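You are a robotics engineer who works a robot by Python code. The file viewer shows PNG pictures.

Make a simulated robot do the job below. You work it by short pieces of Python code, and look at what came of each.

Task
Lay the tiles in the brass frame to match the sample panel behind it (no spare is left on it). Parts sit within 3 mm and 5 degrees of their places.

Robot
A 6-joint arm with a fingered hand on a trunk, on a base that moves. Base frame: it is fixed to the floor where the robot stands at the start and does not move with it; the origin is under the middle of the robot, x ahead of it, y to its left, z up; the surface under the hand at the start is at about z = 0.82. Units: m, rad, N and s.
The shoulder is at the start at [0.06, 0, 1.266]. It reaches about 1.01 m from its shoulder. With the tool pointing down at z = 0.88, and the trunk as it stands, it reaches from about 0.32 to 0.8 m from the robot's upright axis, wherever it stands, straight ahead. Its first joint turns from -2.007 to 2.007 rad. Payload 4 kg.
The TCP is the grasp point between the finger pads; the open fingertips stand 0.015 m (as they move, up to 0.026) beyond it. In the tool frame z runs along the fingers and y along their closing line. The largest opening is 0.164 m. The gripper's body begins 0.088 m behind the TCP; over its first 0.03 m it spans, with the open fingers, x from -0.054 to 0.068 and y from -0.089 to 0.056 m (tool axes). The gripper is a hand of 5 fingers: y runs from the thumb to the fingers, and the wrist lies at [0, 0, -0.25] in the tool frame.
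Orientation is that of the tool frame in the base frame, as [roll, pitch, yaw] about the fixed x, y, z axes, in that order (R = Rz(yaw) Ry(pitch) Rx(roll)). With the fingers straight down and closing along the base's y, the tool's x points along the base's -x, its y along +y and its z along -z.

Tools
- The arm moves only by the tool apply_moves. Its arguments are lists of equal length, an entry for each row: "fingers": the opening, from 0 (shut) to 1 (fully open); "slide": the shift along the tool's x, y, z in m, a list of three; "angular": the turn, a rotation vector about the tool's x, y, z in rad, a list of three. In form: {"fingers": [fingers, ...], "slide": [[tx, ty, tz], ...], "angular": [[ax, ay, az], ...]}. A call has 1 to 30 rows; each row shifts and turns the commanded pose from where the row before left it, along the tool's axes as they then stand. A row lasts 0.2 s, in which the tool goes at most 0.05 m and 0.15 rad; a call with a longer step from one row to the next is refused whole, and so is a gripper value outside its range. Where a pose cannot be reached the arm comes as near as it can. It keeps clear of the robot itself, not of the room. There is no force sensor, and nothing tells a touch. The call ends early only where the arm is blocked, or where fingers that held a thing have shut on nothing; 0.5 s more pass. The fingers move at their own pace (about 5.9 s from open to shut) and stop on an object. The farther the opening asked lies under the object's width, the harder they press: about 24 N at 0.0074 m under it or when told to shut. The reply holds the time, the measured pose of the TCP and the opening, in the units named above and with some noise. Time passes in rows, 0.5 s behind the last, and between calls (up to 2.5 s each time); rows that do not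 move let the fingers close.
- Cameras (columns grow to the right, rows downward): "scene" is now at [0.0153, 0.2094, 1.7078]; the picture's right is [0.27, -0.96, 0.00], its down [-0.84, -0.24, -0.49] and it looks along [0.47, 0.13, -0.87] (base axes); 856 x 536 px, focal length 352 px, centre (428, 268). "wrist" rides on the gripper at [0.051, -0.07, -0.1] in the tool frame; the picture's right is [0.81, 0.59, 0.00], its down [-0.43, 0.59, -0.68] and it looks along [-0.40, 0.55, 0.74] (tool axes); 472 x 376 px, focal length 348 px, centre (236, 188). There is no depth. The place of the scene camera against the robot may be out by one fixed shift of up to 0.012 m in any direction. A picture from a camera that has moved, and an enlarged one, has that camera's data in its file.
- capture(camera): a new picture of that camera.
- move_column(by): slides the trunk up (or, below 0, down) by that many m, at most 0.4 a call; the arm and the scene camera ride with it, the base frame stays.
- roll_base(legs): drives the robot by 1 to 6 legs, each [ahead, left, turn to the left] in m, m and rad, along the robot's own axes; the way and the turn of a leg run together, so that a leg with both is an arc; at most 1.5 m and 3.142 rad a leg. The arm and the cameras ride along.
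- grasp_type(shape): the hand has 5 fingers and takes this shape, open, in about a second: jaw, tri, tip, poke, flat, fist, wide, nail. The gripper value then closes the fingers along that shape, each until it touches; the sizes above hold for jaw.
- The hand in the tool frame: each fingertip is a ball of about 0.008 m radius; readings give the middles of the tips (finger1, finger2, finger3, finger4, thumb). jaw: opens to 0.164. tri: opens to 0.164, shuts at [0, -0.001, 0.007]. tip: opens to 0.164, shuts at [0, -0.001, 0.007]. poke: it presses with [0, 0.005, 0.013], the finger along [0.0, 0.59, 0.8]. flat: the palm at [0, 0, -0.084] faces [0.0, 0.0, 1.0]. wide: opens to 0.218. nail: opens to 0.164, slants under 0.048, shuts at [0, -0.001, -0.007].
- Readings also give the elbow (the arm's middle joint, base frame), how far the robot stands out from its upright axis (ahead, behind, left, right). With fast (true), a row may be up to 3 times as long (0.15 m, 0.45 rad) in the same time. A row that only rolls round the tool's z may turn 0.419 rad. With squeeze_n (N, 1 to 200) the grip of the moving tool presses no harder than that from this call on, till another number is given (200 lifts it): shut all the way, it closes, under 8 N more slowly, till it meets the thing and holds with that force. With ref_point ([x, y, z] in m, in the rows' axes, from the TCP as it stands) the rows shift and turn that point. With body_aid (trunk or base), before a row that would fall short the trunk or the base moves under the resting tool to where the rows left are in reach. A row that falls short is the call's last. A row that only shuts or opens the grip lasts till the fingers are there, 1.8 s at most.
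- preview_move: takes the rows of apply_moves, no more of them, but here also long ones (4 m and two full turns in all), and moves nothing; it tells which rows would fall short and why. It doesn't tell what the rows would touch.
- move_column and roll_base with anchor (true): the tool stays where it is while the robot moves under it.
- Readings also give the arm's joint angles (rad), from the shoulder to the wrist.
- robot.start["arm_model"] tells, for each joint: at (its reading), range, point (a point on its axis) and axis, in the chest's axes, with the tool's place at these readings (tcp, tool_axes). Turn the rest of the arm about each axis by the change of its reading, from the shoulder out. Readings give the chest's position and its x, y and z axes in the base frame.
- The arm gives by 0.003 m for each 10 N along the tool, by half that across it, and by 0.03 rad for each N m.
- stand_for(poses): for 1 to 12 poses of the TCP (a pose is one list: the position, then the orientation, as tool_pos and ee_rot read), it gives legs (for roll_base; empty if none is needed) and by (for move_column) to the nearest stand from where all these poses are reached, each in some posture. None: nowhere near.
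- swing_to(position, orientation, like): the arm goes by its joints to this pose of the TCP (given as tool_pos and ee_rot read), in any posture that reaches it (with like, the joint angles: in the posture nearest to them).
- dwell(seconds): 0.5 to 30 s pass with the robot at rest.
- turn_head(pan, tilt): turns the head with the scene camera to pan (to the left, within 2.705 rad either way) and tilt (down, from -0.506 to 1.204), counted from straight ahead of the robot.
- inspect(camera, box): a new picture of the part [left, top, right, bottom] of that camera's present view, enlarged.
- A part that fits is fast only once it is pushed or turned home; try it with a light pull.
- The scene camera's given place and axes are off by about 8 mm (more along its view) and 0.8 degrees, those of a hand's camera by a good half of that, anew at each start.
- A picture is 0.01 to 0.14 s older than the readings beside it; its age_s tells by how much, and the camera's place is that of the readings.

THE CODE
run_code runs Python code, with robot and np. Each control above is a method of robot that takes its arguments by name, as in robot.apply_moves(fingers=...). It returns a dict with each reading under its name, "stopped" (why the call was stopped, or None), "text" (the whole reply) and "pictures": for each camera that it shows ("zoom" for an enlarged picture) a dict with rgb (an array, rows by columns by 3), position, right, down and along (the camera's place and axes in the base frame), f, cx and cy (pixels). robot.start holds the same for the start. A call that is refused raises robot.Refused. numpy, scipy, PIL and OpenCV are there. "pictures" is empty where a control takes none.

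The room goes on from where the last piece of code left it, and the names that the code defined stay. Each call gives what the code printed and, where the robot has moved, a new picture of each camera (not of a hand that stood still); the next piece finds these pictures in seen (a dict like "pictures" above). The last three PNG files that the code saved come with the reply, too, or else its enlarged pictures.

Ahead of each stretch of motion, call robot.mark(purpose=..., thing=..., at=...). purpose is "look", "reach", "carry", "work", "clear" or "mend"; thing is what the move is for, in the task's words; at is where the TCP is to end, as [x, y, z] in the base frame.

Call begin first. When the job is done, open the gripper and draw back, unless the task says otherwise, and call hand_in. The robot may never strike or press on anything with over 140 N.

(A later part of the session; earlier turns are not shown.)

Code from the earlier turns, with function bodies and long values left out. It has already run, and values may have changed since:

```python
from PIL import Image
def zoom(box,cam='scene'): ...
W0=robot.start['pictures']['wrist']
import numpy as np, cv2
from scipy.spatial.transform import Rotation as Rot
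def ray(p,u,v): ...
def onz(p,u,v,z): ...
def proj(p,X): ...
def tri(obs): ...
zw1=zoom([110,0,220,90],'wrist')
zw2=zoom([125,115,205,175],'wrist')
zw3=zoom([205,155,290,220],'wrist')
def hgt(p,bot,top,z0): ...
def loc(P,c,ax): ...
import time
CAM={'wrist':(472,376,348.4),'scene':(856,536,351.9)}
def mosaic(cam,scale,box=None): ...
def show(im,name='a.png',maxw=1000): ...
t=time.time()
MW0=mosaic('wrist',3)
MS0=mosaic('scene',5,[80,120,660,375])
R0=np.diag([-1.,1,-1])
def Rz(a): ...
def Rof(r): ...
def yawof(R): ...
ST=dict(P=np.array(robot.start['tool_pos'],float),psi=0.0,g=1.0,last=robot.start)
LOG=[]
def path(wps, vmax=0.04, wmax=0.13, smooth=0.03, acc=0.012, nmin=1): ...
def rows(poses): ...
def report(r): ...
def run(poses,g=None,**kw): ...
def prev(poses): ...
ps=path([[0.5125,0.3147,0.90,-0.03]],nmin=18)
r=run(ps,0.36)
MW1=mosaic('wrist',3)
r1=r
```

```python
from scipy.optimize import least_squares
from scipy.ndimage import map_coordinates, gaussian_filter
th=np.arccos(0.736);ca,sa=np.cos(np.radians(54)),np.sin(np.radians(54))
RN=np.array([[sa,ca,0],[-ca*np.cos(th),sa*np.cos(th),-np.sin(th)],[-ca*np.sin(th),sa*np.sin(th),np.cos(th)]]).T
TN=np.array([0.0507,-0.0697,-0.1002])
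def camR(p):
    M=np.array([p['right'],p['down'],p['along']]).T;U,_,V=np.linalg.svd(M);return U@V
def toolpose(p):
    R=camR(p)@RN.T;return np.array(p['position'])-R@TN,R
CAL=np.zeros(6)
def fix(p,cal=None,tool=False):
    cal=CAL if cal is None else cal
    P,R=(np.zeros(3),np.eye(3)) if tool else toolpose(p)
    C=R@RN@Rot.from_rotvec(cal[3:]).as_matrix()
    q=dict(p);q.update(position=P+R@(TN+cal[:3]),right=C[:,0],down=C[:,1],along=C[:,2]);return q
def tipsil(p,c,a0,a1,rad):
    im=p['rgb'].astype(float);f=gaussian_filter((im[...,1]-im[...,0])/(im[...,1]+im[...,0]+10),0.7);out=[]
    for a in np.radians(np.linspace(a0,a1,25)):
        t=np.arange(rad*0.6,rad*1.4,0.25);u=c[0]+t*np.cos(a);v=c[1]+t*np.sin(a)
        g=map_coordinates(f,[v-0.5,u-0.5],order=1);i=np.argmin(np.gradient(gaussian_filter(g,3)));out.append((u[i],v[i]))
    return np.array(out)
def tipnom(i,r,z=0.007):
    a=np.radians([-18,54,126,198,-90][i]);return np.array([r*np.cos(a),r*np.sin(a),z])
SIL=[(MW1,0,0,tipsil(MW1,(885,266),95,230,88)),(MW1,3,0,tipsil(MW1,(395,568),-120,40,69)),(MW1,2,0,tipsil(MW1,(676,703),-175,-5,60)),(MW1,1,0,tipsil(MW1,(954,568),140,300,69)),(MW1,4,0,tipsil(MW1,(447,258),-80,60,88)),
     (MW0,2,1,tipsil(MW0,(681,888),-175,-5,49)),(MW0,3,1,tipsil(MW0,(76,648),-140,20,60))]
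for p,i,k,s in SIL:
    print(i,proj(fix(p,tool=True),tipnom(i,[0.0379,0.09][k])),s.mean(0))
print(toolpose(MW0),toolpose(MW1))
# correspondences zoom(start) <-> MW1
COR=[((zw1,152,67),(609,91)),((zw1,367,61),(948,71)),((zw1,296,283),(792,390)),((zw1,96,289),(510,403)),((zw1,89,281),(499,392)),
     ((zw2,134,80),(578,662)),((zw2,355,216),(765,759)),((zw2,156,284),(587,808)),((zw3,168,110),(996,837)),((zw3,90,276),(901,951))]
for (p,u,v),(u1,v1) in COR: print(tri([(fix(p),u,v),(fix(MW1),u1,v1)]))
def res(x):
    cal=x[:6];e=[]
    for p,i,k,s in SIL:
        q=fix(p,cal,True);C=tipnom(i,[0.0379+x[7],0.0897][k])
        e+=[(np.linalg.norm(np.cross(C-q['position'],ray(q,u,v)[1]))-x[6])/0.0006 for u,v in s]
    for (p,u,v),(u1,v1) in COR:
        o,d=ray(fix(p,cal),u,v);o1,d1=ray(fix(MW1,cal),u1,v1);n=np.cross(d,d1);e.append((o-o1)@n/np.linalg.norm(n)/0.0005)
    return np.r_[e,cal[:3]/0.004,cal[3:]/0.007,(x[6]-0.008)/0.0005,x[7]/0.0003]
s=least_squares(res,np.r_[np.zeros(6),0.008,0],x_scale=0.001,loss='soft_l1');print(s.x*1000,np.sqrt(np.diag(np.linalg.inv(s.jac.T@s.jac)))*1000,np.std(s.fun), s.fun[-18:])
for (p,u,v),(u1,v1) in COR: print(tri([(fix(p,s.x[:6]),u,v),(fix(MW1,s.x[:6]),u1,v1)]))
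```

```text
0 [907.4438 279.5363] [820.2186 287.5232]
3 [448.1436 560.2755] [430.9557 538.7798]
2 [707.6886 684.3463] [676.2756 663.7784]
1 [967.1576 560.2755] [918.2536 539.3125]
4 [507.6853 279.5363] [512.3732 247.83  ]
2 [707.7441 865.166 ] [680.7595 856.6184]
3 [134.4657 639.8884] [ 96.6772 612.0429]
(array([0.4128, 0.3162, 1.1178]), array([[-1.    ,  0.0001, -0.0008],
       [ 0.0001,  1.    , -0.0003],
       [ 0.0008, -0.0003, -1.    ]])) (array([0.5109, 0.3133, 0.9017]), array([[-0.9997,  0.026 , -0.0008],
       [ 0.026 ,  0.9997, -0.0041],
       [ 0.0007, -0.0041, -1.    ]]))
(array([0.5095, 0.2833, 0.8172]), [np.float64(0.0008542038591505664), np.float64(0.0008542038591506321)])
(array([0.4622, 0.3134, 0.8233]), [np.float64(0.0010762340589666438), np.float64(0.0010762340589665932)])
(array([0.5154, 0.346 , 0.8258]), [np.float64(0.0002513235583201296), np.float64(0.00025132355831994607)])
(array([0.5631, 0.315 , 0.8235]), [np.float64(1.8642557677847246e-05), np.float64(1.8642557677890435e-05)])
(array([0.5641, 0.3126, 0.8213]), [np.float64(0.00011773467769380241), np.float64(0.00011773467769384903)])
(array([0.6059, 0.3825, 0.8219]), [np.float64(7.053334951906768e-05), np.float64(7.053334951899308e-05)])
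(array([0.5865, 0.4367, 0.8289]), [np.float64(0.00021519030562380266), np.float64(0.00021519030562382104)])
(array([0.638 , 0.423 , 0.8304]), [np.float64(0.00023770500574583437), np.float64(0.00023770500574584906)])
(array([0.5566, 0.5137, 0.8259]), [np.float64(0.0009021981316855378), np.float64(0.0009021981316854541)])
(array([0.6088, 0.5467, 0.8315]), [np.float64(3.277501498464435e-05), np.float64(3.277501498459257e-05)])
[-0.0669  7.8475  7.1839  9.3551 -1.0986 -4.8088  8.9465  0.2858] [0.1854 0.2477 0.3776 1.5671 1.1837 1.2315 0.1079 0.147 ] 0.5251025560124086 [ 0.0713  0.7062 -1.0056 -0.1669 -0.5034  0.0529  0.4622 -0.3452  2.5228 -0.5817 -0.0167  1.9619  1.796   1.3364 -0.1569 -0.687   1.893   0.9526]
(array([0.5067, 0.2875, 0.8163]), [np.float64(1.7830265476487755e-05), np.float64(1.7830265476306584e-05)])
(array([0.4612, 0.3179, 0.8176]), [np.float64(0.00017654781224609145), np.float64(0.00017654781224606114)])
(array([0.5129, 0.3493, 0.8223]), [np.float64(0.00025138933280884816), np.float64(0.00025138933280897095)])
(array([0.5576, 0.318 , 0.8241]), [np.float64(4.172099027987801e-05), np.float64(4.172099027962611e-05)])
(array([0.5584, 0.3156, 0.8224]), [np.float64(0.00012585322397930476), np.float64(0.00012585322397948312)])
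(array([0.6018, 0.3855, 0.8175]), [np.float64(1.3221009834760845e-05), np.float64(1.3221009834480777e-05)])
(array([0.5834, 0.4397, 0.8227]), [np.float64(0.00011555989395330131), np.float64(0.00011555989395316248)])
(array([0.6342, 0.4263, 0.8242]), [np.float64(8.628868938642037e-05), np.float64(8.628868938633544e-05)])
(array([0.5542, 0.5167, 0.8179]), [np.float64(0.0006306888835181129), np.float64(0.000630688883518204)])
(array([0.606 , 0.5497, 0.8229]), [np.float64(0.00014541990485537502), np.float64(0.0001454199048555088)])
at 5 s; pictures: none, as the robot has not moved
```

```python
CAL=s.x[:6].copy()
DIM=dict(a=0.0508,b=0.0328,h1=0.006,a2=0.0305,b2=0.0197,h2=0.0145, ta=0.0273,tb=0.0213,ta2=0.0162,tb2=0.0105,th2=0.0145)
def polys(kind,D=None):
    D=D or DIM
    if kind=='D':
        return (np.array([[D['a'],0],[0,D['b']],[-D['a'],0],[0,-D['b']]]),np.array([[D['a2'],0],[0,D['b2']],[-D['a2'],0],[0,-D['b2']]]),D['h1'],D['h2'])
    w=(D['ta']+D['tb'])*D['b']/D['a']
    return (np.array([[D['ta'],0],[-D['tb'],w],[-D['tb'],-w]]),np.array([[D['ta2'],0],[0,D['tb2']],[-D['ta2'],0],[0,-D['tb2']]]),D['h1'],D['th2'])
def poseR(x): return Rot.from_rotvec([x[4],x[5],0]).as_matrix()@Rz(x[3])
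def inpoly(P,pts,m=0):
    ok=np.ones(len(pts),bool)
    for i in range(len(P)):
        e=P[(i+1)%len(P)]-P[i];n=np.array([e[1],-e[0]])/np.linalg.norm(e);ok&=(pts[:,:2]-P[i])@n<m
    return ok
def tile_samples(kind,D=None,N=30):
    P,B,h1,h2=polys(kind,D);X=[];T=[];Nn=[];lab=[]
    for l,(Q,z,n) in enumerate([(P,0,N),(P,h1,N),(B,h1,N//2),(B,h2,N//2)]):
        for i in range(len(Q)):
            A,C=Q[i],Q[(i+1)%len(Q)];L=np.linalg.norm(C-A);e=(C-A)/L;m=0.0045 if l<2 else 0.003
            for t in np.linspace(m,L-m,n): X.append([*(A+e*t),z]);T.append([*e,0]);Nn.append([e[1],-e[0],0]);lab.append(l*10+i)
    return np.array(X),np.array(T),np.array(Nn),np.array(lab)
def tile_vis(kind,x,p,D=None):
    X,T,Nn,lab=tile_samples(kind,D);P,B,h1,h2=polys(kind,D)
    c=poseR(x).T@(p['position']-x[:3]);V=c-X;V/=np.linalg.norm(V,axis=1)[:,None];f=(V*Nn).sum(1);l=lab//10
    w=np.zeros(len(X))
    w[(l==0)&(f>0.0)]=1;w[(l==1)&(f<=0.0)]=1;w[(l==3)&(f<-0.02)]=0.7
    w[(l==1)&(f>0.25)]=0.4;w[(l==3)&(f>0.25)]=0.4;w[(l==2)&(f>0.25)]=0.5
    for z in np.linspace(h1+0.001,h2,5):
        Y=X+V*((z-X[:,2])/V[:,2])[:,None];w[(l<2)&inpoly(B,Y,0.001)]=0
    return w
def prep(p):
    if 'sm' not in p: p['sm']=cv2.GaussianBlur(np.sqrt(p['rgb'].astype(np.float32)+4)*16,(0,0),0.9)
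    return p['sm']
def search(p,XW,TW,rng,mask=None,thr=1.2):
    im=prep(p);uv=proj(p,XW);t=proj(p,XW+TW*0.001)-uv;t/=np.linalg.norm(t,axis=1)[:,None];n=np.c_[t[:,1],-t[:,0]]
    ss=np.arange(-rng-1,rng+1.01,0.5);prof=0
    for k in (-3,-1.5,0,1.5,3):
        G=uv[:,None]+n[:,None]*ss[None,:,None]+t[:,None]*k-0.5
        prof=prof+cv2.remap(im,G[...,0].astype(np.float32),G[...,1].astype(np.float32),cv2.INTER_LINEAR,borderMode=cv2.BORDER_REPLICATE)/5
    g=np.linalg.norm(prof[:,2:]-prof[:,:-2],axis=2);ss=ss[1:-1]
    i=np.argmax(g*np.exp(-0.5*(ss/rng/1.0)**2),1);ic=np.clip(i,1,len(ss)-2);k=np.arange(len(uv))
    a,b,c=g[k,ic-1],g[k,ic],g[k,ic+1];d=ss[ic]+0.5*np.clip(0.5*(a-c)/np.minimum(a-2*b+c,-1e-6),-1,1)
    H,W=im.shape[:2];ok=(i==ic)&(b>thr)&(uv[:,0]>5)&(uv[:,0]<W-5)&(uv[:,1]>5)&(uv[:,1]<H-5)&((XW-p['position'])@p['along']>0.02)
    if mask is not None: ok&=mask[np.clip(uv[:,1].astype(int),0,H-1),np.clip(uv[:,0].astype(int),0,W-1)]==0
    return uv+n*d[:,None],n,ok
def fit_tile(views,kind,x0,free=(0,1,3),rngs=(20,10,5,3,3),dims=(),masks=None,verbose=True):
    x=np.r_[x0,np.zeros(6-len(x0))].astype(float);D=dict(DIM);free=list(free);masks=masks or [None]*len(views)
    for rng in rngs:
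        X,T,_,lab=tile_samples(kind,D);R=poseR(x);obs=[]
        for p,m in zip(views,masks):
            w=tile_vis(kind,x,p,D);e,n,ok=search(p,X@R.T+x[:3],T@R.T,rng,m);ok&=w>0;obs.append((p,e[ok],n[ok],ok,w[ok]))
        def f(v):
            y=x.copy();y[free]=v[:len(free)];DD=dict(D);DD.update(zip(dims,v[len(free):]))
            XX=(tile_samples(kind,DD)[0] if dims else X)@poseR(y).T+y[:3]
            return np.concatenate([((proj(p,XX[ok])-e)*n).sum(1)*w for p,e,n,ok,w in obs])
        so=least_squares(f,np.r_[x[free],[D[k] for k in dims]],loss='cauchy',f_scale=max(rng/5,0.7),x_scale=0.001)
        x[free]=so.x[:len(free)];D.update(zip(dims,so.x[len(free):]))
    if verbose: print(' fit',kind,x[:3],'ang',np.degrees(x[3:]).round(2),'n',len(so.fun),'inl',int((np.abs(so.fun)<1.2).sum()),'med %.2f'%np.median(np.abs(so.fun)),{k:round(D[k]*1000,2) for k in dims})
    return (x,D) if dims else x
def draw_tile(im,p,kind,x,D=None,col=(255,0,0)):
    X,T,_,lab=tile_samples(kind,D);w=tile_vis(kind,x,p,D)
    for u,v in proj(p,X[w>0]@poseR(x).T+x[:3]): cv2.circle(im,(int((u-0.5)*16),int((v-0.5)*16)),22,col,-1,cv2.LINE_AA,4)
    return im
def crop(im,p,X,h):
    u,v=proj(p,X).astype(int);return np.ascontiguousarray(im[max(v-h,0):v+h,max(u-h,0):u+h])
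A1,A0=fix(MW1),fix(zw1)
x=fit_tile([A1],'D',[0.5097,0.318,0.817,-0.03]);x_=fit_tile([A0],'D',x)
x,D=fit_tile([A1,A0],'D',x,free=(0,1,2,3),rngs=(8,5,3,3),dims=('a','b','h1','a2','b2','h2'))
show(crop(draw_tile(MW1['rgb'].copy(),A1,'D',x,D),A1,x[:3],300),'a.png');show(draw_tile(zw1['rgb'].copy(),A0,'D',x,D),'b.png')
DIM.update(D);xW1=x.copy()
A2=fix(zw2);xt=fit_tile([A2],'T',[0.613,0.421,x[2],0.35])
xt,D=fit_tile([A2],'T',xt,rngs=(8,5,3,3),dims=('ta','tb','ta2','tb2','th2'));show(draw_tile(zw2['rgb'].copy(),A2,'T',xt,D),'c.png')
```

```text
fit D [0.5098 0.3183 0.817 ] ang [-1.4  0.   0. ] n 168 inl 136 med 0.35 {}
 fit D [0.5097 0.3182 0.817 ] ang [-1.59  0.    0.  ] n 208 inl 182 med 0.61 {}
 fit D [0.5096 0.318  0.8177] ang [-1.51  0.    0.  ] n 394 inl 358 med 0.27 {'a': np.float64(50.83), 'b': np.float64(32.42), 'h1': np.float64(5.87), 'a2': np.float64(30.32), 'b2': np.float64(19.09), 'h2': np.float64(15.88)}
 fit T [0.611  0.419  0.8177] ang [21.74  0.    0.  ] n 167 inl 143 med 0.27 {}
 fit T [0.6102 0.4187 0.8177] ang [21.72  0.    0.  ] n 166 inl 160 med 0.19 {'ta': np.float64(28.15), 'tb': np.float64(20.33), 'ta2': np.float64(16.02), 'tb2': np.float64(10.66), 'th2': np.float64(16.37)}
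at 5 s; pictures: a.png, b.png, c.png
```

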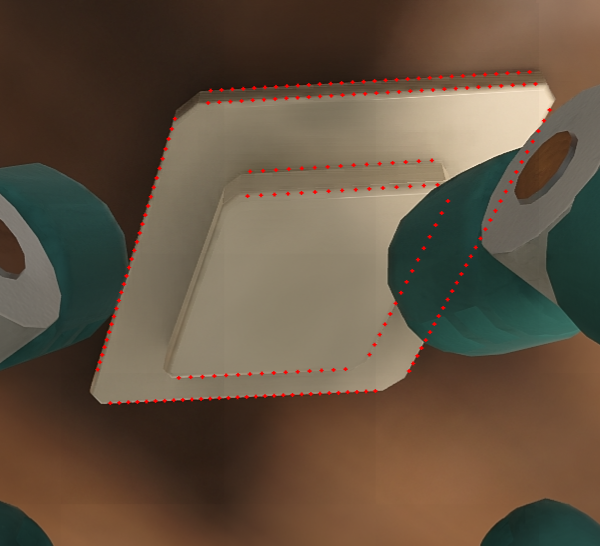

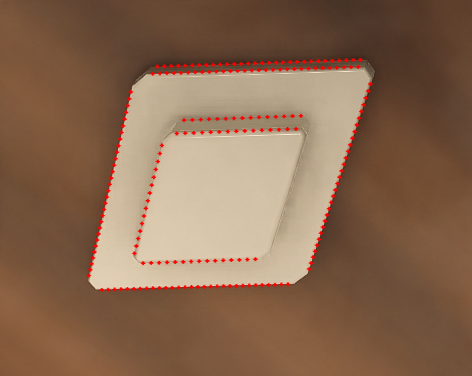

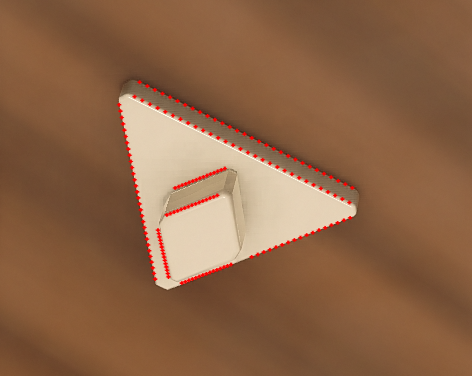

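```python
DIM.update(ta=0.028,tb=0.0205,ta2=0.0162,tb2=0.0105,th2=0.016,h1=0.006,h2=0.016)
ZT=0.8177
def sync(p):
    P,R=toolpose(p);ST['P']=P.copy();ST['psi']+=(yawof(R)-ST['psi']+np.pi)%(2*np.pi)-np.pi
sync(MW1)
r=run(path([[0.5098,0.3183,0.87,-0.025],[0.5098,0.3183,0.8402,-0.025]],acc=0.006))
MW2=mosaic('wrist',3);A=fix(MW2);print(toolpose(MW2),r['fingertips'])
x=fit_tile([A],'D',xW1);x=fit_tile([A],'D',x,free=(0,1,2,3),rngs=(5,3,3))
show(draw_tile(MW2['rgb'].copy(),A,'D',x),'a.png')
```

```text
t 6.6 stop None pos [0.5092 0.3187 0.8497] cmd [0.5098 0.3183 0.8402] psi -0.0225 cmd -0.0250 zax [-0.0202 -0.0091 -0.9998] open 0.0603
 q [-0.614, 0.99, 0.0, 1.616, 0.012, 0.559, -0.942] chest [-0.0013, 0.0009, 1.2653]
(array([0.5107, 0.3191, 0.8502]), array([[-0.9994,  0.0245, -0.0224],
       [ 0.0247,  0.9997, -0.0082],
       [ 0.0222, -0.0087, -0.9997]])) [[0.0351, -0.012, 0.0055], [0.0226, 0.0301, 0.0076], [-0.0221, 0.0307, 0.0073], [-0.036, -0.0115, 0.0055], [0.0007, -0.0384, 0.0072]]
 fit D [0.5095 0.3186 0.8177] ang [-1.06  0.    0.  ] n 63 inl 33 med 1.02 {}
 fit D [0.51   0.3195 0.815 ] ang [-2.33  0.    0.  ] n 55 inl 41 med 0.60 {}
at 7 s; pictures: scene, wrist, a.png
```

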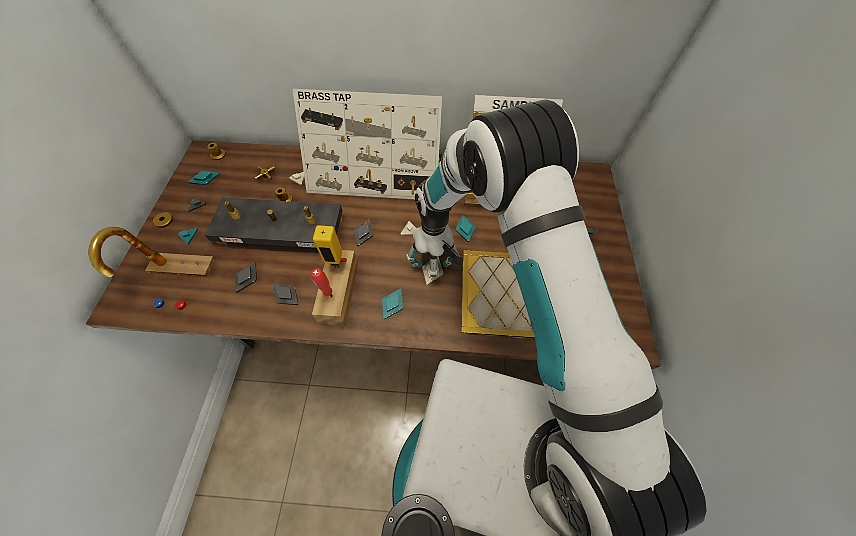

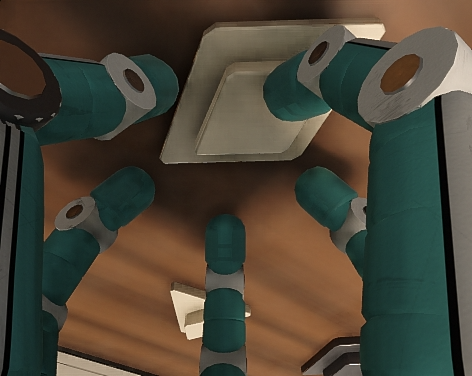

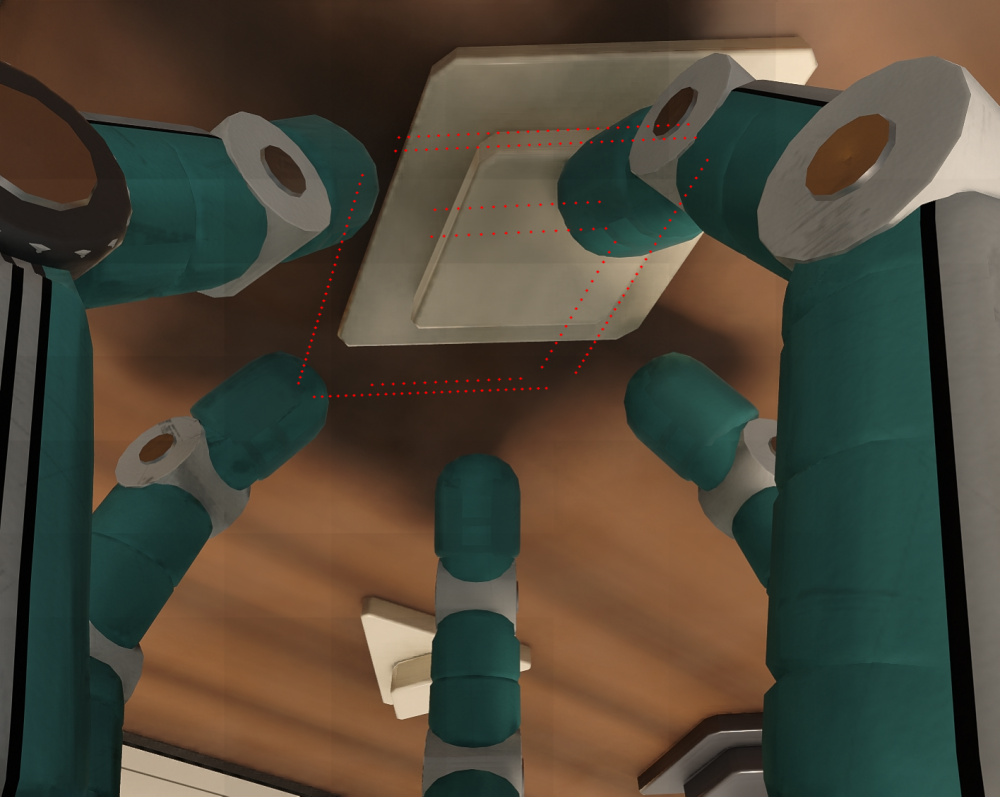

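```python
A2=fix(MW2);A1=fix(MW1)
print('tri corner',onz(A1,578,662,ZT),onz(A2,368*1.416,597*1.416,ZT),onz(fix(zw2),134,80,ZT))
print('tile corner',onz(A1,609,91,ZT),onz(A2,458*1.416,47*1.416,ZT))
print('tile corner',onz(A1,510,403,ZT+.006),onz(A2,347*1.416,346*1.416,ZT+.006))
print('tile corner',onz(A1,948,71,ZT),onz(A2,798*1.416,37*1.416,ZT))
print(r['text'])
print({k:v for k,v in MW2.items() if k not in('rgb','sm')});print({k:v for k,v in seen['wrist'].items() if k not in('rgb','sm')})
za=zoom([385,230,485,300]);show(za,'a.png')
show(MW2,'b.png',1416)
```

```text
tri corner [0.6016 0.3854 0.8177] [0.6047 0.3859 0.8177] [0.6017 0.3854 0.8177]
tile corner [0.5063 0.2872 0.8177] [0.4865 0.2839 0.8177]
tile corner [0.5579 0.3182 0.8237] [0.5396 0.3132 0.8237]
tile corner [0.4611 0.3177 0.8177] [0.4422 0.3158 0.8177]
clock: 6.6
tool_pos: [0.5092, 0.3187, 0.8497]
ee_rot: [-3.132, -0.02, 3.119]
opening: 0.0603
shape: jaw
fingertips: [[0.0351, -0.012, 0.0055], [0.0226, 0.0301, 0.0076], [-0.0221, 0.0307, 0.0073], [-0.036, -0.0115, 0.0055], [0.0007, -0.0384, 0.0072]]
joint angles: [-0.614, 0.99, 0.0, 1.616, 0.012, 0.559, -0.942]
elbow: [0.3187, 0.1818, 1.4278]
joints allow a turn about the tool's z of: [3.84, -2.094]
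trunk travel left (down, up): [-0.794, 0.196]
robot x, y, heading: [0.0013, 0.0001, -0.003]
stands out: [0.586, 0.308, 0.388, 0.308]
chest position: [-0.0013, 0.0009, 1.2653]
chest axes: [[1.0, 0.0, 0.0001], [0.0, 1.0, -0.0011], [-0.0001, 0.0011, 1.0]]
head pan, tilt: [0.272, 1.061]
{'position': array([0.4606, 0.2515, 0.9521]), 'right': array([-0.7942,  0.6076,  0.0128]), 'down': array([0.4621, 0.5901, 0.662 ]), 'along': array([ 0.3946,  0.5317, -0.7494]), 'f': 1045.1999999999998, 'cx': 708.0, 'cy': 564.0, 'age_s': 0.121}
{'position': array([0.4606, 0.2515, 0.9521]), 'right': array([-0.7942,  0.6076,  0.0128]), 'down': array([0.4621, 0.5901, 0.662 ]), 'along': array([ 0.3946,  0.5317, -0.7494]), 'f': 348.4, 'cx': 236.0, 'cy': 188.0, 'age_s': 0.121}
at 7 s; pictures: a.png, b.png
```

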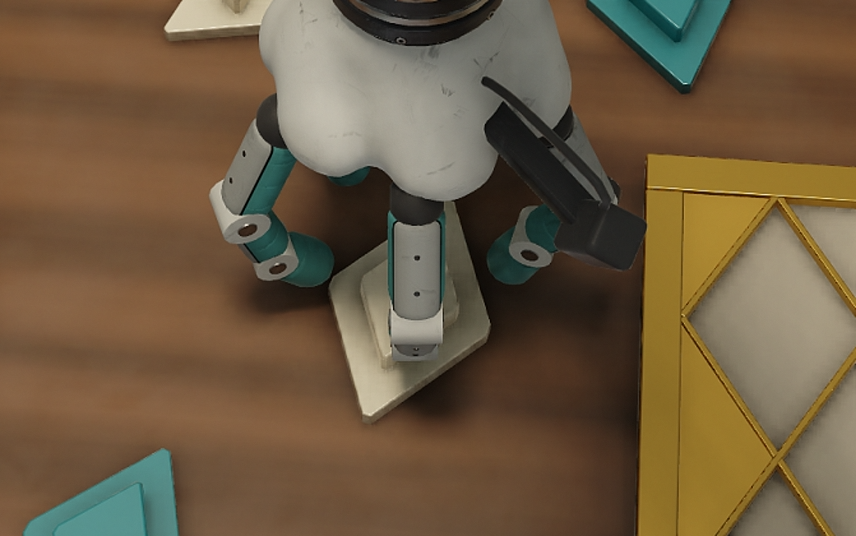

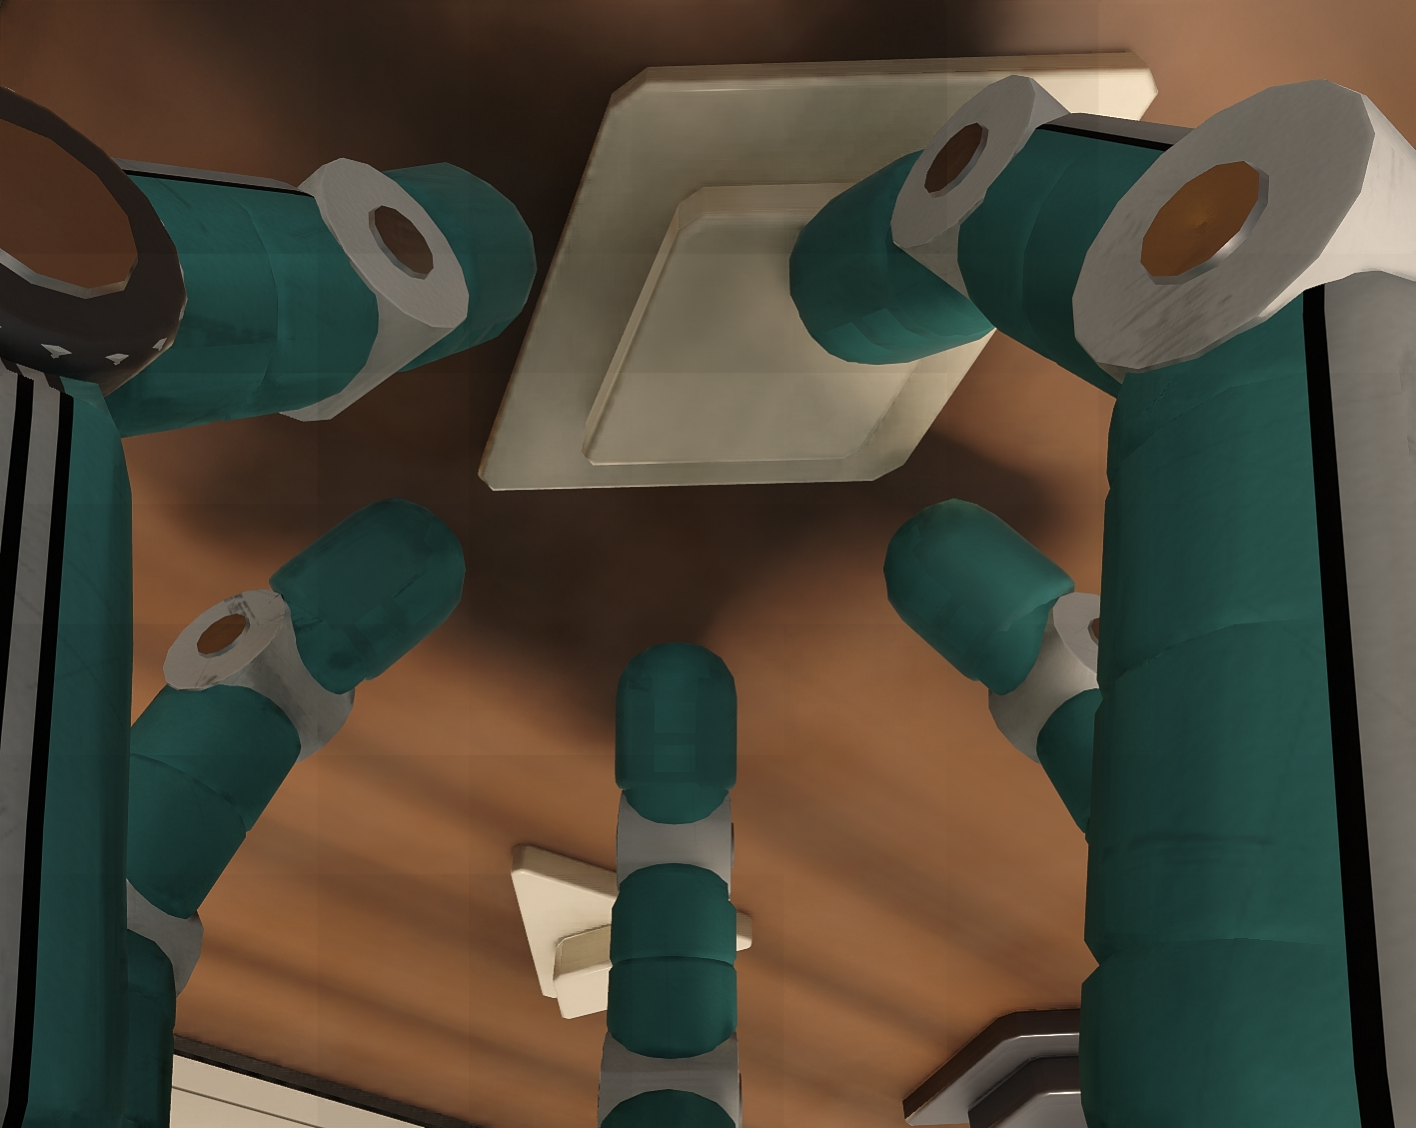

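```python
robot.mark(purpose='mend',thing='white diamond tile',at=[0.5098,0.3183,0.860])
r=run(path([[0.5098,0.3183,0.860,-0.025]],acc=0.006))
MW3=mosaic('wrist',3);A=fix(MW3);print(toolpose(MW3),r['fingertips'])
x=fit_tile([A],'D',[0.490,0.315,ZT,-0.055],rngs=(30,20,10,5,3,3));x2=fit_tile([A],'D',x,free=(0,1,2,3),rngs=(5,3,3))
show(draw_tile(MW3['rgb'].copy(),A,'D',x),'a.png')
```

```text
t 7.9 stop None pos [0.5093 0.3193 0.8595] cmd [0.5098 0.3183 0.86  ] psi -0.0326 cmd -0.0250 zax [ 0.0009 -0.0016 -1.    ] open 0.0591
 q [-0.616, 0.949, 0.0, 1.658, -0.003, 0.532, -0.918] chest [0.0036, 0.0028, 1.2652]
(array([0.511 , 0.3193, 0.8597]), array([[-0.9995,  0.0324,  0.0019],
       [ 0.0324,  0.9995, -0.0024],
       [-0.002 , -0.0024, -1.    ]])) [[0.0365, -0.011, 0.0064], [0.0226, 0.0301, 0.0076], [-0.0221, 0.0307, 0.0073], [-0.036, -0.0115, 0.0055], [0.0007, -0.0384, 0.0072]]
 fit D [0.4903 0.3155 0.8177] ang [-3.13  0.    0.  ] n 185 inl 162 med 0.47 {}
 fit D [0.4901 0.3154 0.8182] ang [-3.26  0.    0.  ] n 185 inl 166 med 0.21 {}
at 8 s; pictures: scene, wrist, a.png
```

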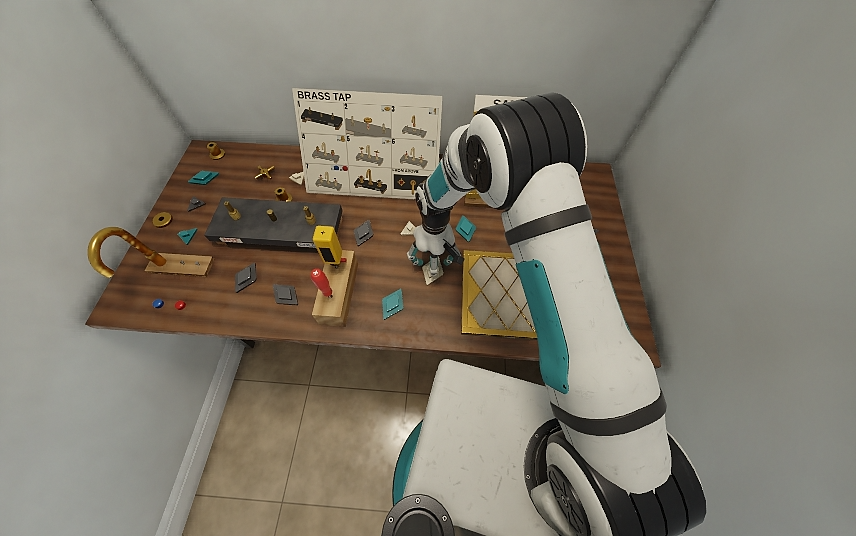

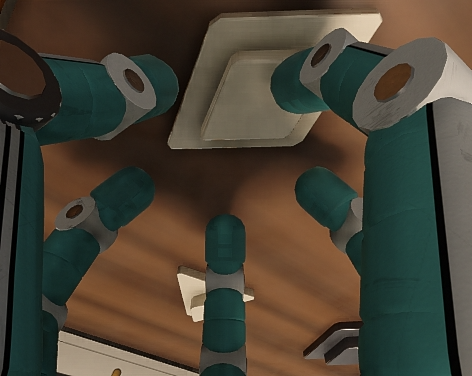

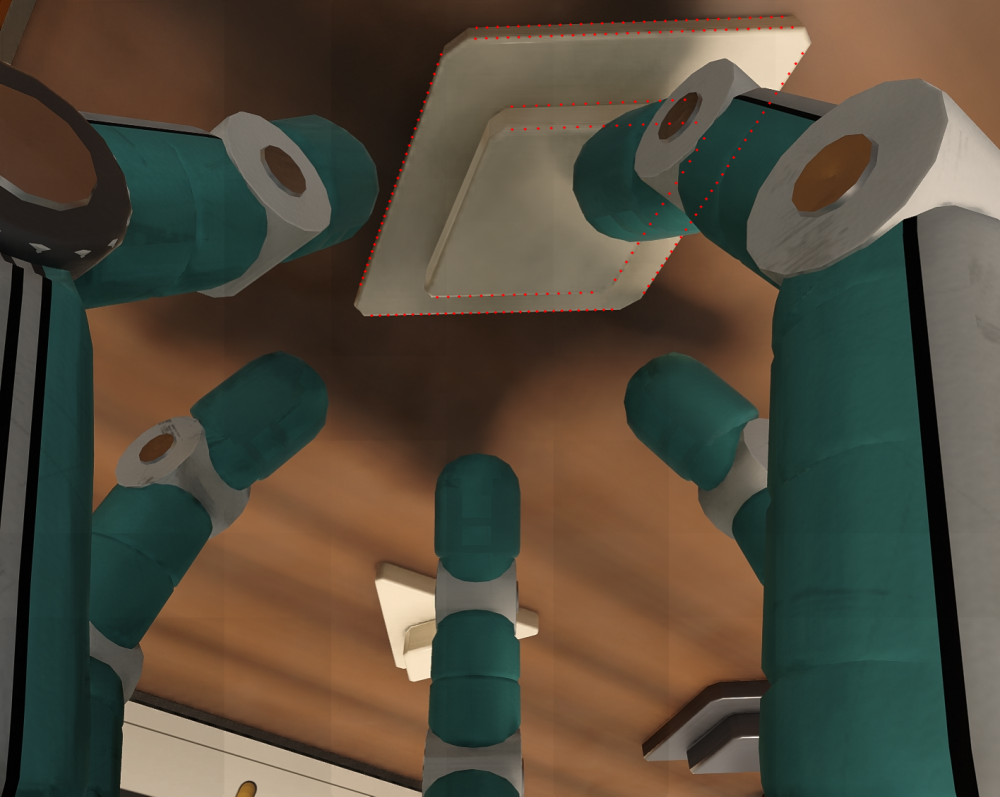

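```python
xW1=x.copy()
A2=fix(MW2)
xa=fit_tile([A2],'D',x,free=(0,1,2,3));xb=fit_tile([A2],'D',xa,free=(0,1,2,3,4,5),rngs=(5,3,3))
P,R=toolpose(MW2)
for xx in (xa,xb): print('boss top under finger, tool frame',R.T@(xx[:3]+poseR(xx)@[-0.015,-0.008,0.016]-P))
def ball(p,s,rad=0.00895):
    q=fix(p,tool=True)
    so=least_squares(lambda C:[(np.linalg.norm(np.cross(C-q['position'],ray(q,u,v)[1]))-rad) for u,v in s],tipnom(0,0.038),x_scale=0.001);return so.x
print(ball(MW1,tipsil(MW1,(885,266),95,230,88)),ball(MW2,tipsil(MW2,(879,274),95,230,88)),ball(MW3,tipsil(MW3,(900,253),95,230,88)))
xc=fit_tile([fix(MW3)],'D',x,free=(0,1,2,3,4,5),rngs=(5,3,3))
print('tri corner',onz(fix(MW3),382*1.416,563*1.416,ZT))
for c,psi,rr in LOG: print(c,rr['tool_pos'],rr['ee_rot'])
```

```text
fit D [0.4907 0.3143 0.8185] ang [-3.32  0.    0.  ] n 178 inl 167 med 0.17 {}
 fit D [0.4907 0.3142 0.8186] ang [-3.31 -0.24  0.08] n 181 inl 168 med 0.16 {}
boss top under finger, tool frame [ 0.0348 -0.0127  0.0166]
boss top under finger, tool frame [ 0.0348 -0.0127  0.0164]
[ 0.0357 -0.0106  0.009 ] [ 0.0349 -0.0108  0.0077] [ 0.0374 -0.0099  0.0112]
 fit D [0.4901 0.3153 0.8182] ang [-3.35 -0.28 -0.23] n 184 inl 165 med 0.14 {}
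tri corner [0.6043 0.3872 0.8177]
[0.5125 0.3147 0.9   ] [0.5108, 0.3135, 0.9016] [-3.138, -0.002, 3.116]
[0.5098 0.3183 0.8402] [0.5092, 0.3187, 0.8497] [-3.132, -0.02, 3.119]
[0.5098 0.3183 0.86  ] [0.5093, 0.3193, 0.8595] [-3.14, 0.001, 3.109]
at 8 s; pictures: none, as the robot has not moved
```

```python
ZT=0.8182
robot.mark(purpose='reach',thing='white diamond tile',at=[0.4898,0.3145,0.843])
r=run(path([[0.4898,0.3145,0.859,-0.052],[0.4898,0.3145,0.8430,-0.052]],acc=0.005,smooth=0.005))
MW4=mosaic('wrist',3);A=fix(MW4);print(toolpose(MW4),r['fingertips'])
x=fit_tile([A],'D',xW1);x=fit_tile([A],'D',x,free=(0,1,2,3),rngs=(5,3,3))
show(draw_tile(MW4['rgb'].copy(),A,'D',x),'a.png')
```

```text
t 9.3 stop None pos [0.4903 0.3146 0.8431] cmd [0.4898 0.3145 0.843 ] psi -0.0566 cmd -0.0520 zax [-0.0001 -0.0026 -1.    ] open 0.0593
 q [-0.634, 0.958, 0.0, 1.709, -0.005, 0.475, -0.878] chest [0.0035, 0.0028, 1.2653]
(array([0.4916, 0.3143, 0.8447]), array([[-0.9985,  0.0547, -0.0003],
       [ 0.0547,  0.9985, -0.0022],
       [ 0.0002, -0.0023, -1.    ]])) [[0.035, -0.0114, 0.0068], [0.0226, 0.0301, 0.0076], [-0.0221, 0.0307, 0.0073], [-0.036, -0.0115, 0.0055], [0.0007, -0.0384, 0.0072]]
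 fit D [0.4911 0.3146 0.8177] ang [-3.2  0.   0. ] n 155 inl 94 med 0.52 {}
 fit D [0.4911 0.3139 0.8188] ang [-3.3  0.   0. ] n 169 inl 153 med 0.28 {}
at 9 s; pictures: scene, wrist, a.png
```

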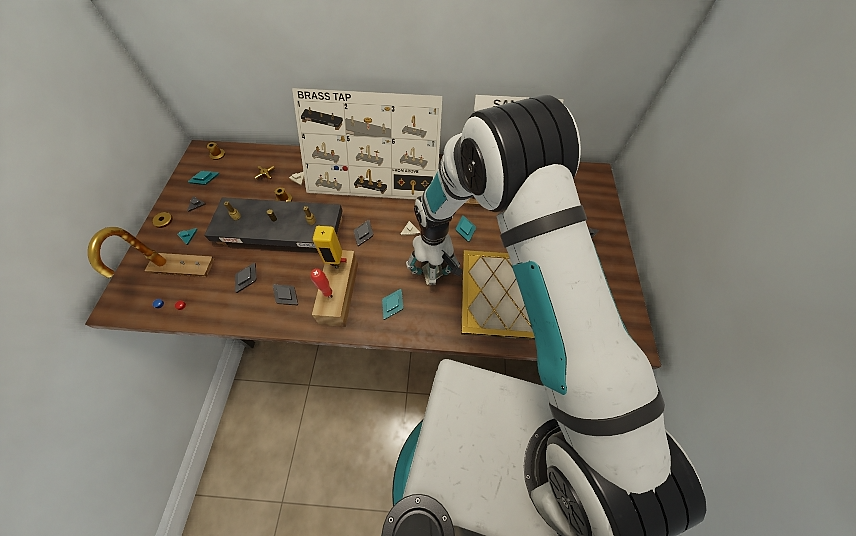

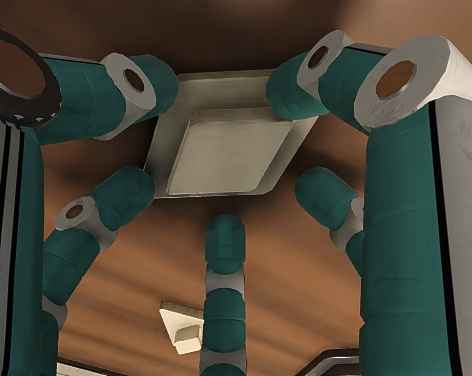

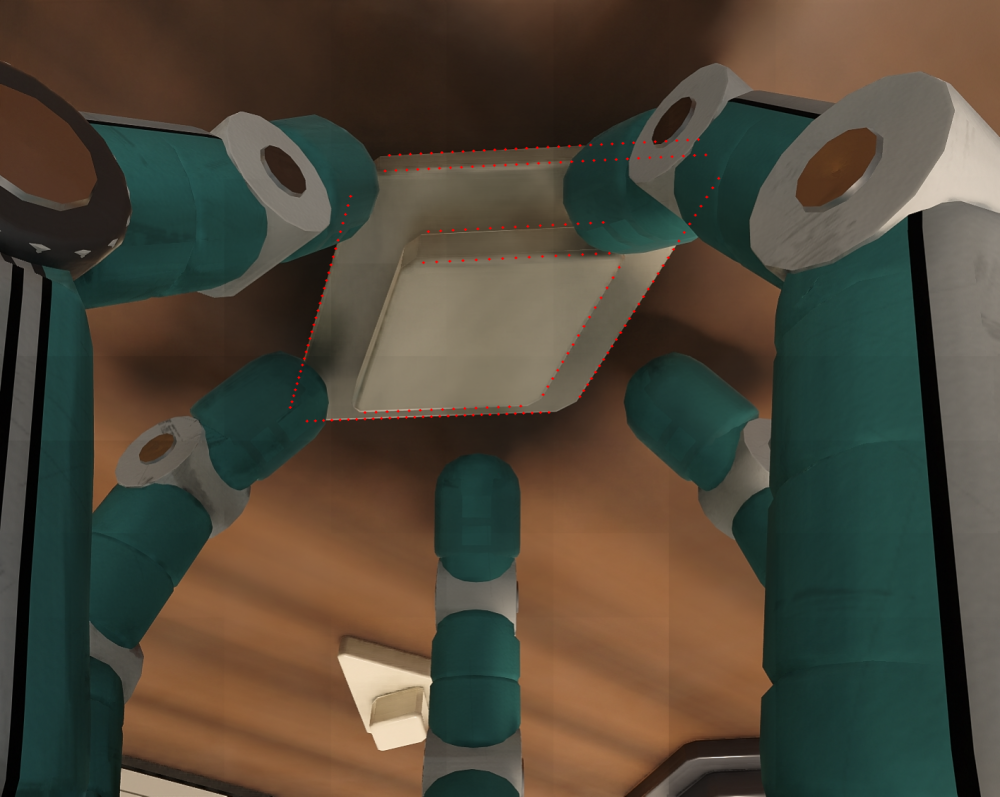

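```python
def here(dz=0): return list(ST['P']+[0,0,dz])+[ST['psi']]
def inhand(p,kind,x0=None,free=(0,1,2,3),rngs=(25,12,6,3,3),mask=None):
    # tile pose in the level hand frame (axes as base at psi=0, origin TCP)
    q=fix(p,tool=True)
    for k in ('position','right','down','along'): q[k]=R0@q[k]
    x=fit_tile([q],kind,x0,free=(0,1,3),rngs=rngs[:2],verbose=False,masks=[mask])
    return fit_tile([q],kind,x,free=free,rngs=rngs[1:],masks=[mask]),q
r=run([here(-0.0015),here(-0.0015)],[0.36,0.0],squeeze_n=12)
MW5=mosaic('wrist',3);print(toolpose(MW5)[0],r['fingertips'])
h,q=inhand(MW5,'D',[0,0.002,-0.0245,0])
show(draw_tile(MW5['rgb'].copy(),q,'D',h),'a.png')
```

```text
t 11.4 stop None pos [0.4888 0.3156 0.8433] cmd [0.4898 0.3145 0.8415] psi -0.0566 cmd -0.0520 zax [-0.     -0.0006 -1.    ] open 0.0405
 q [-0.632, 0.962, 0.0, 1.707, -0.002, 0.473, -0.883] chest [0.0034, 0.0027, 1.2653]
[0.4906 0.3153 0.8428] [[0.0284, -0.0101, 0.0064], [0.0166, 0.0231, 0.0072], [-0.0164, 0.0226, 0.0073], [-0.0266, -0.0109, 0.0046], [0.0, -0.0249, 0.005]]
 fit D [-0.0002  0.0005 -0.025 ] ang [0.62 0.   0.  ] n 146 inl 120 med 0.55 {}
at 11 s; pictures: scene, wrist, a.png
```

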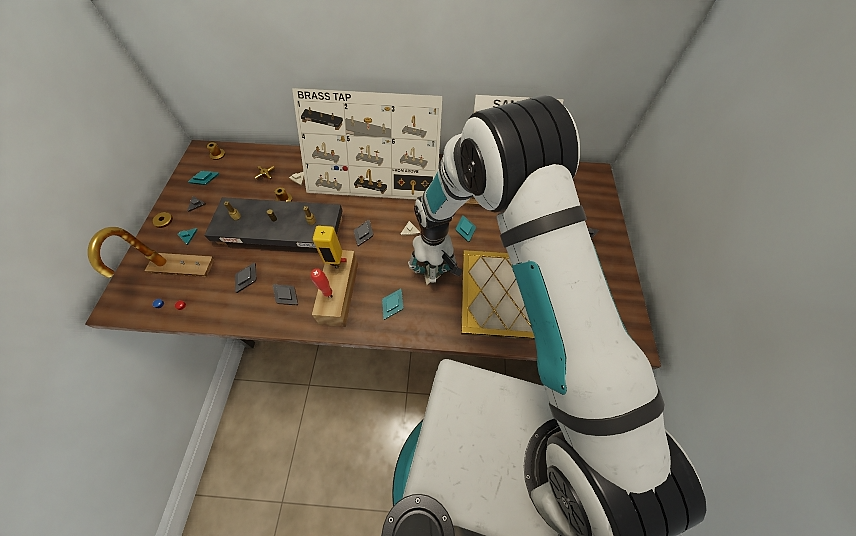

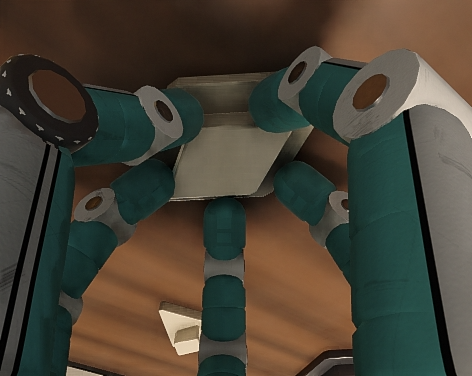

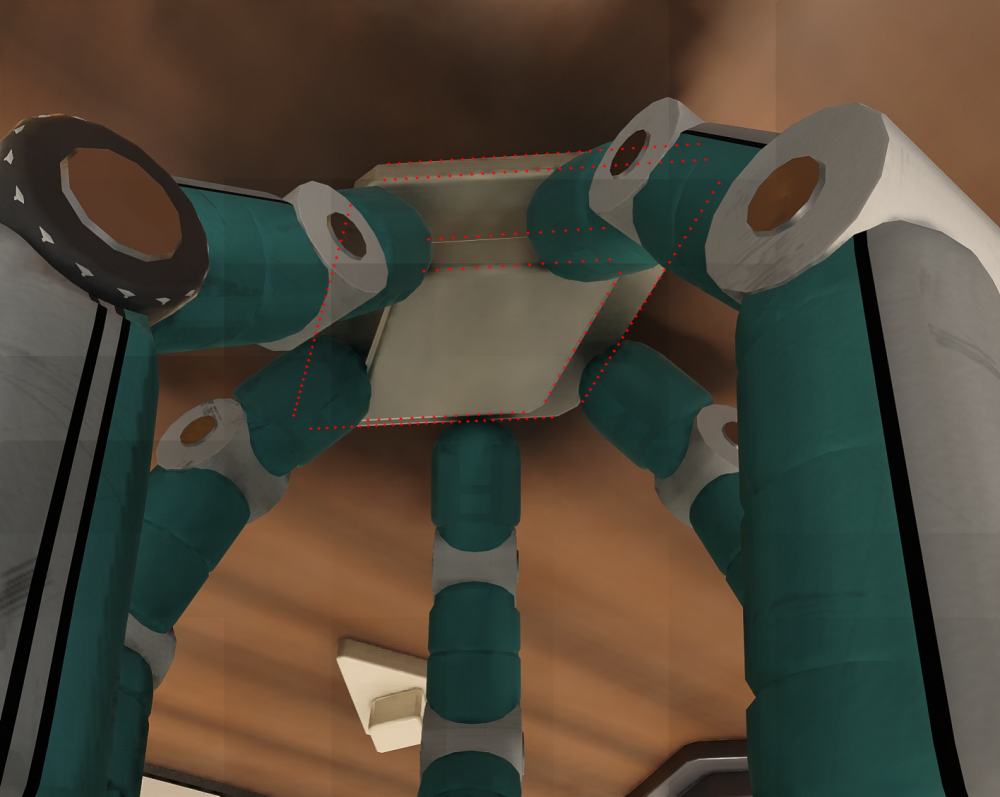

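```python
ARC={0:(110,230),1:(140,300),2:(-175,-5),3:(-120,40),4:(-70,60)}
def tipfit(p,i,r0,z0=0.007):
    q=fix(p,tool=True);v=np.array([r0,z0])
    for it in range(2):
        C=tipnom(i,*v);c=proj(q,C);rad=0.009*q['f']/((C-q['position'])@q['along'])
        s=tipsil(p,c,*ARC[i],rad)
        so=least_squares(lambda v:[(np.linalg.norm(np.cross(tipnom(i,*v)-q['position'],ray(q,a,b)[1]))-0.00895)*1000 for a,b in s],v,x_scale=0.001,loss='cauchy',f_scale=0.3);v=so.x
    return v*1000
for p,rr in [(MW1,[.038]*5),(MW2,[.038]*5),(MW3,[.038]*5),(MW4,[.038]*5),(MW5,[.030,.028,.028,.029,.026])]:
    print([tipfit(p,i,rr[i]).round(1) for i in range(5)])
za=zoom([120,60,350,245],'wrist');zb=zoom([395,235,475,295])
m=mosaic('wrist',5,[130,60,340,240]);show(m,'a.png',1100);show(zb,'b.png')
```

```text
[array([38.2,  6.4]), array([38.4,  7.3]), array([37.9,  6.8]), array([38.2,  6.9]), array([38.3,  7.3])]
[array([37.1,  6.3]), array([38.4,  7.5]), array([37.1,  6.2]), array([38.1,  6.9]), array([38.2,  7.5])]
[array([40.6,  5.6]), array([38.4,  7.4]), array([37.5,  6.6]), array([38.1,  6.9]), array([38.2,  7.4])]
[array([38.3,  5.4]), array([38.4,  7.4]), array([37.3,  6.4]), array([38.2,  7. ]), array([38.3,  7.4])]
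[array([29.6,  9.1]), array([29.3,  7.4]), array([25.7,  4.8]), array([29.5,  8.2]), array([25.8,  6.2])]
at 11 s; pictures: a.png, b.png
```

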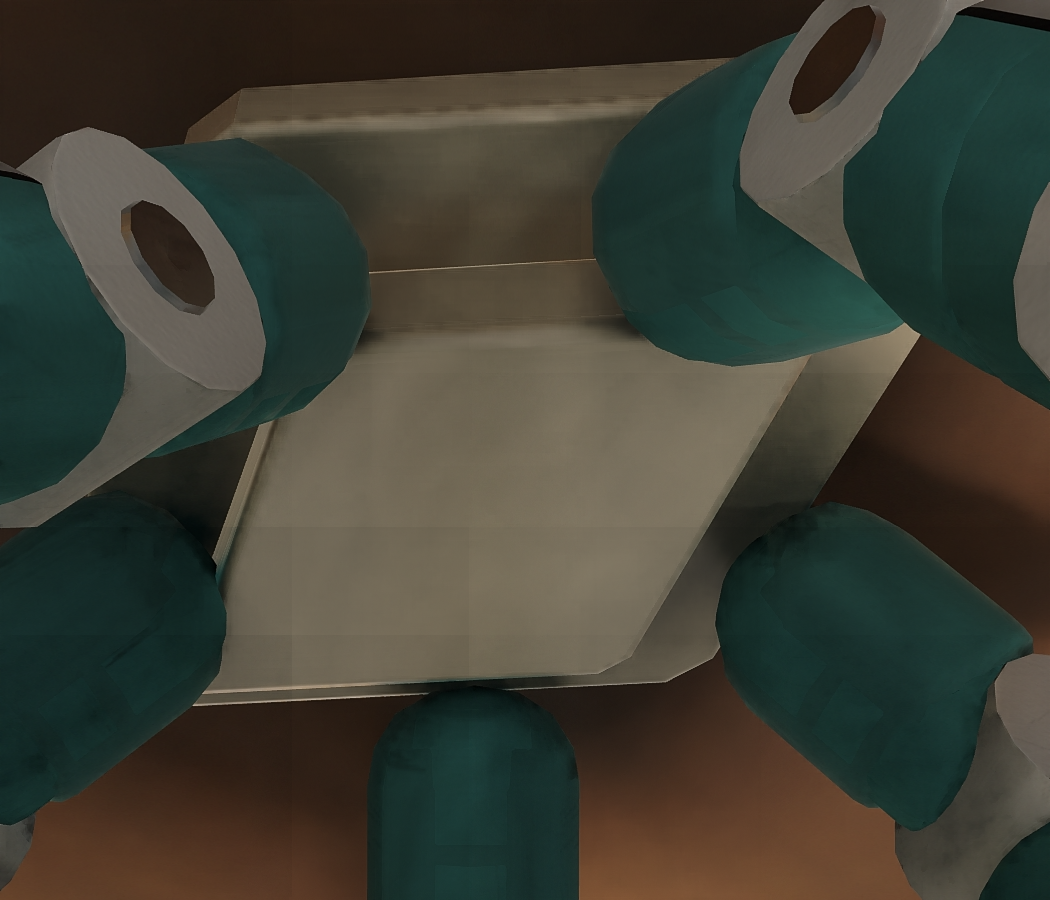

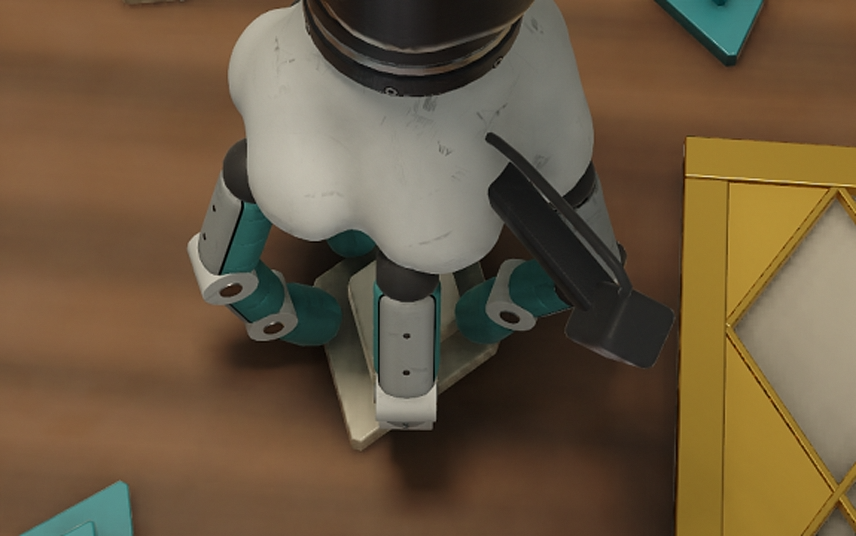

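```python
r=run([here()],[0.0],squeeze_n=24)
BOX=[100,30,380,260]
MW6=mosaic('wrist',3,BOX);print(toolpose(MW6)[0],r['fingertips'])
h,q=inhand(MW6,'D',[0,0.002,-0.0245,0])
print([tipfit(MW6,i,[.030,.028,.028,.029,.026][i]).round(1) for i in range(5)])
show(draw_tile(MW6['rgb'].copy(),q,'D',h),'a.png')
```

```text
t 12.1 stop None pos [0.4889 0.3155 0.8435] cmd [0.4898 0.3145 0.8415] psi -0.0566 cmd -0.0520 zax [-0.     -0.0006 -1.    ] open 0.0409
 q [-0.632, 0.962, 0.0, 1.707, 0.0, 0.473, -0.883] chest [0.0033, 0.0026, 1.2653]
[0.4906 0.3151 0.8432] [[0.0264, -0.01, 0.0046], [0.0166, 0.0231, 0.0072], [-0.0164, 0.0226, 0.0073], [-0.025, -0.0089, 0.005], [0.0002, -0.0248, 0.0052]]
 fit D [-0.0002  0.0011 -0.0254] ang [0.8 0.  0. ] n 139 inl 103 med 0.56 {}
[array([28.8,  8.7]), array([29.4,  7.4]), array([27.6,  6.9]), array([28.5,  7.3]), array([25.1,  5.7])]
at 12 s; pictures: scene, wrist, a.png
```

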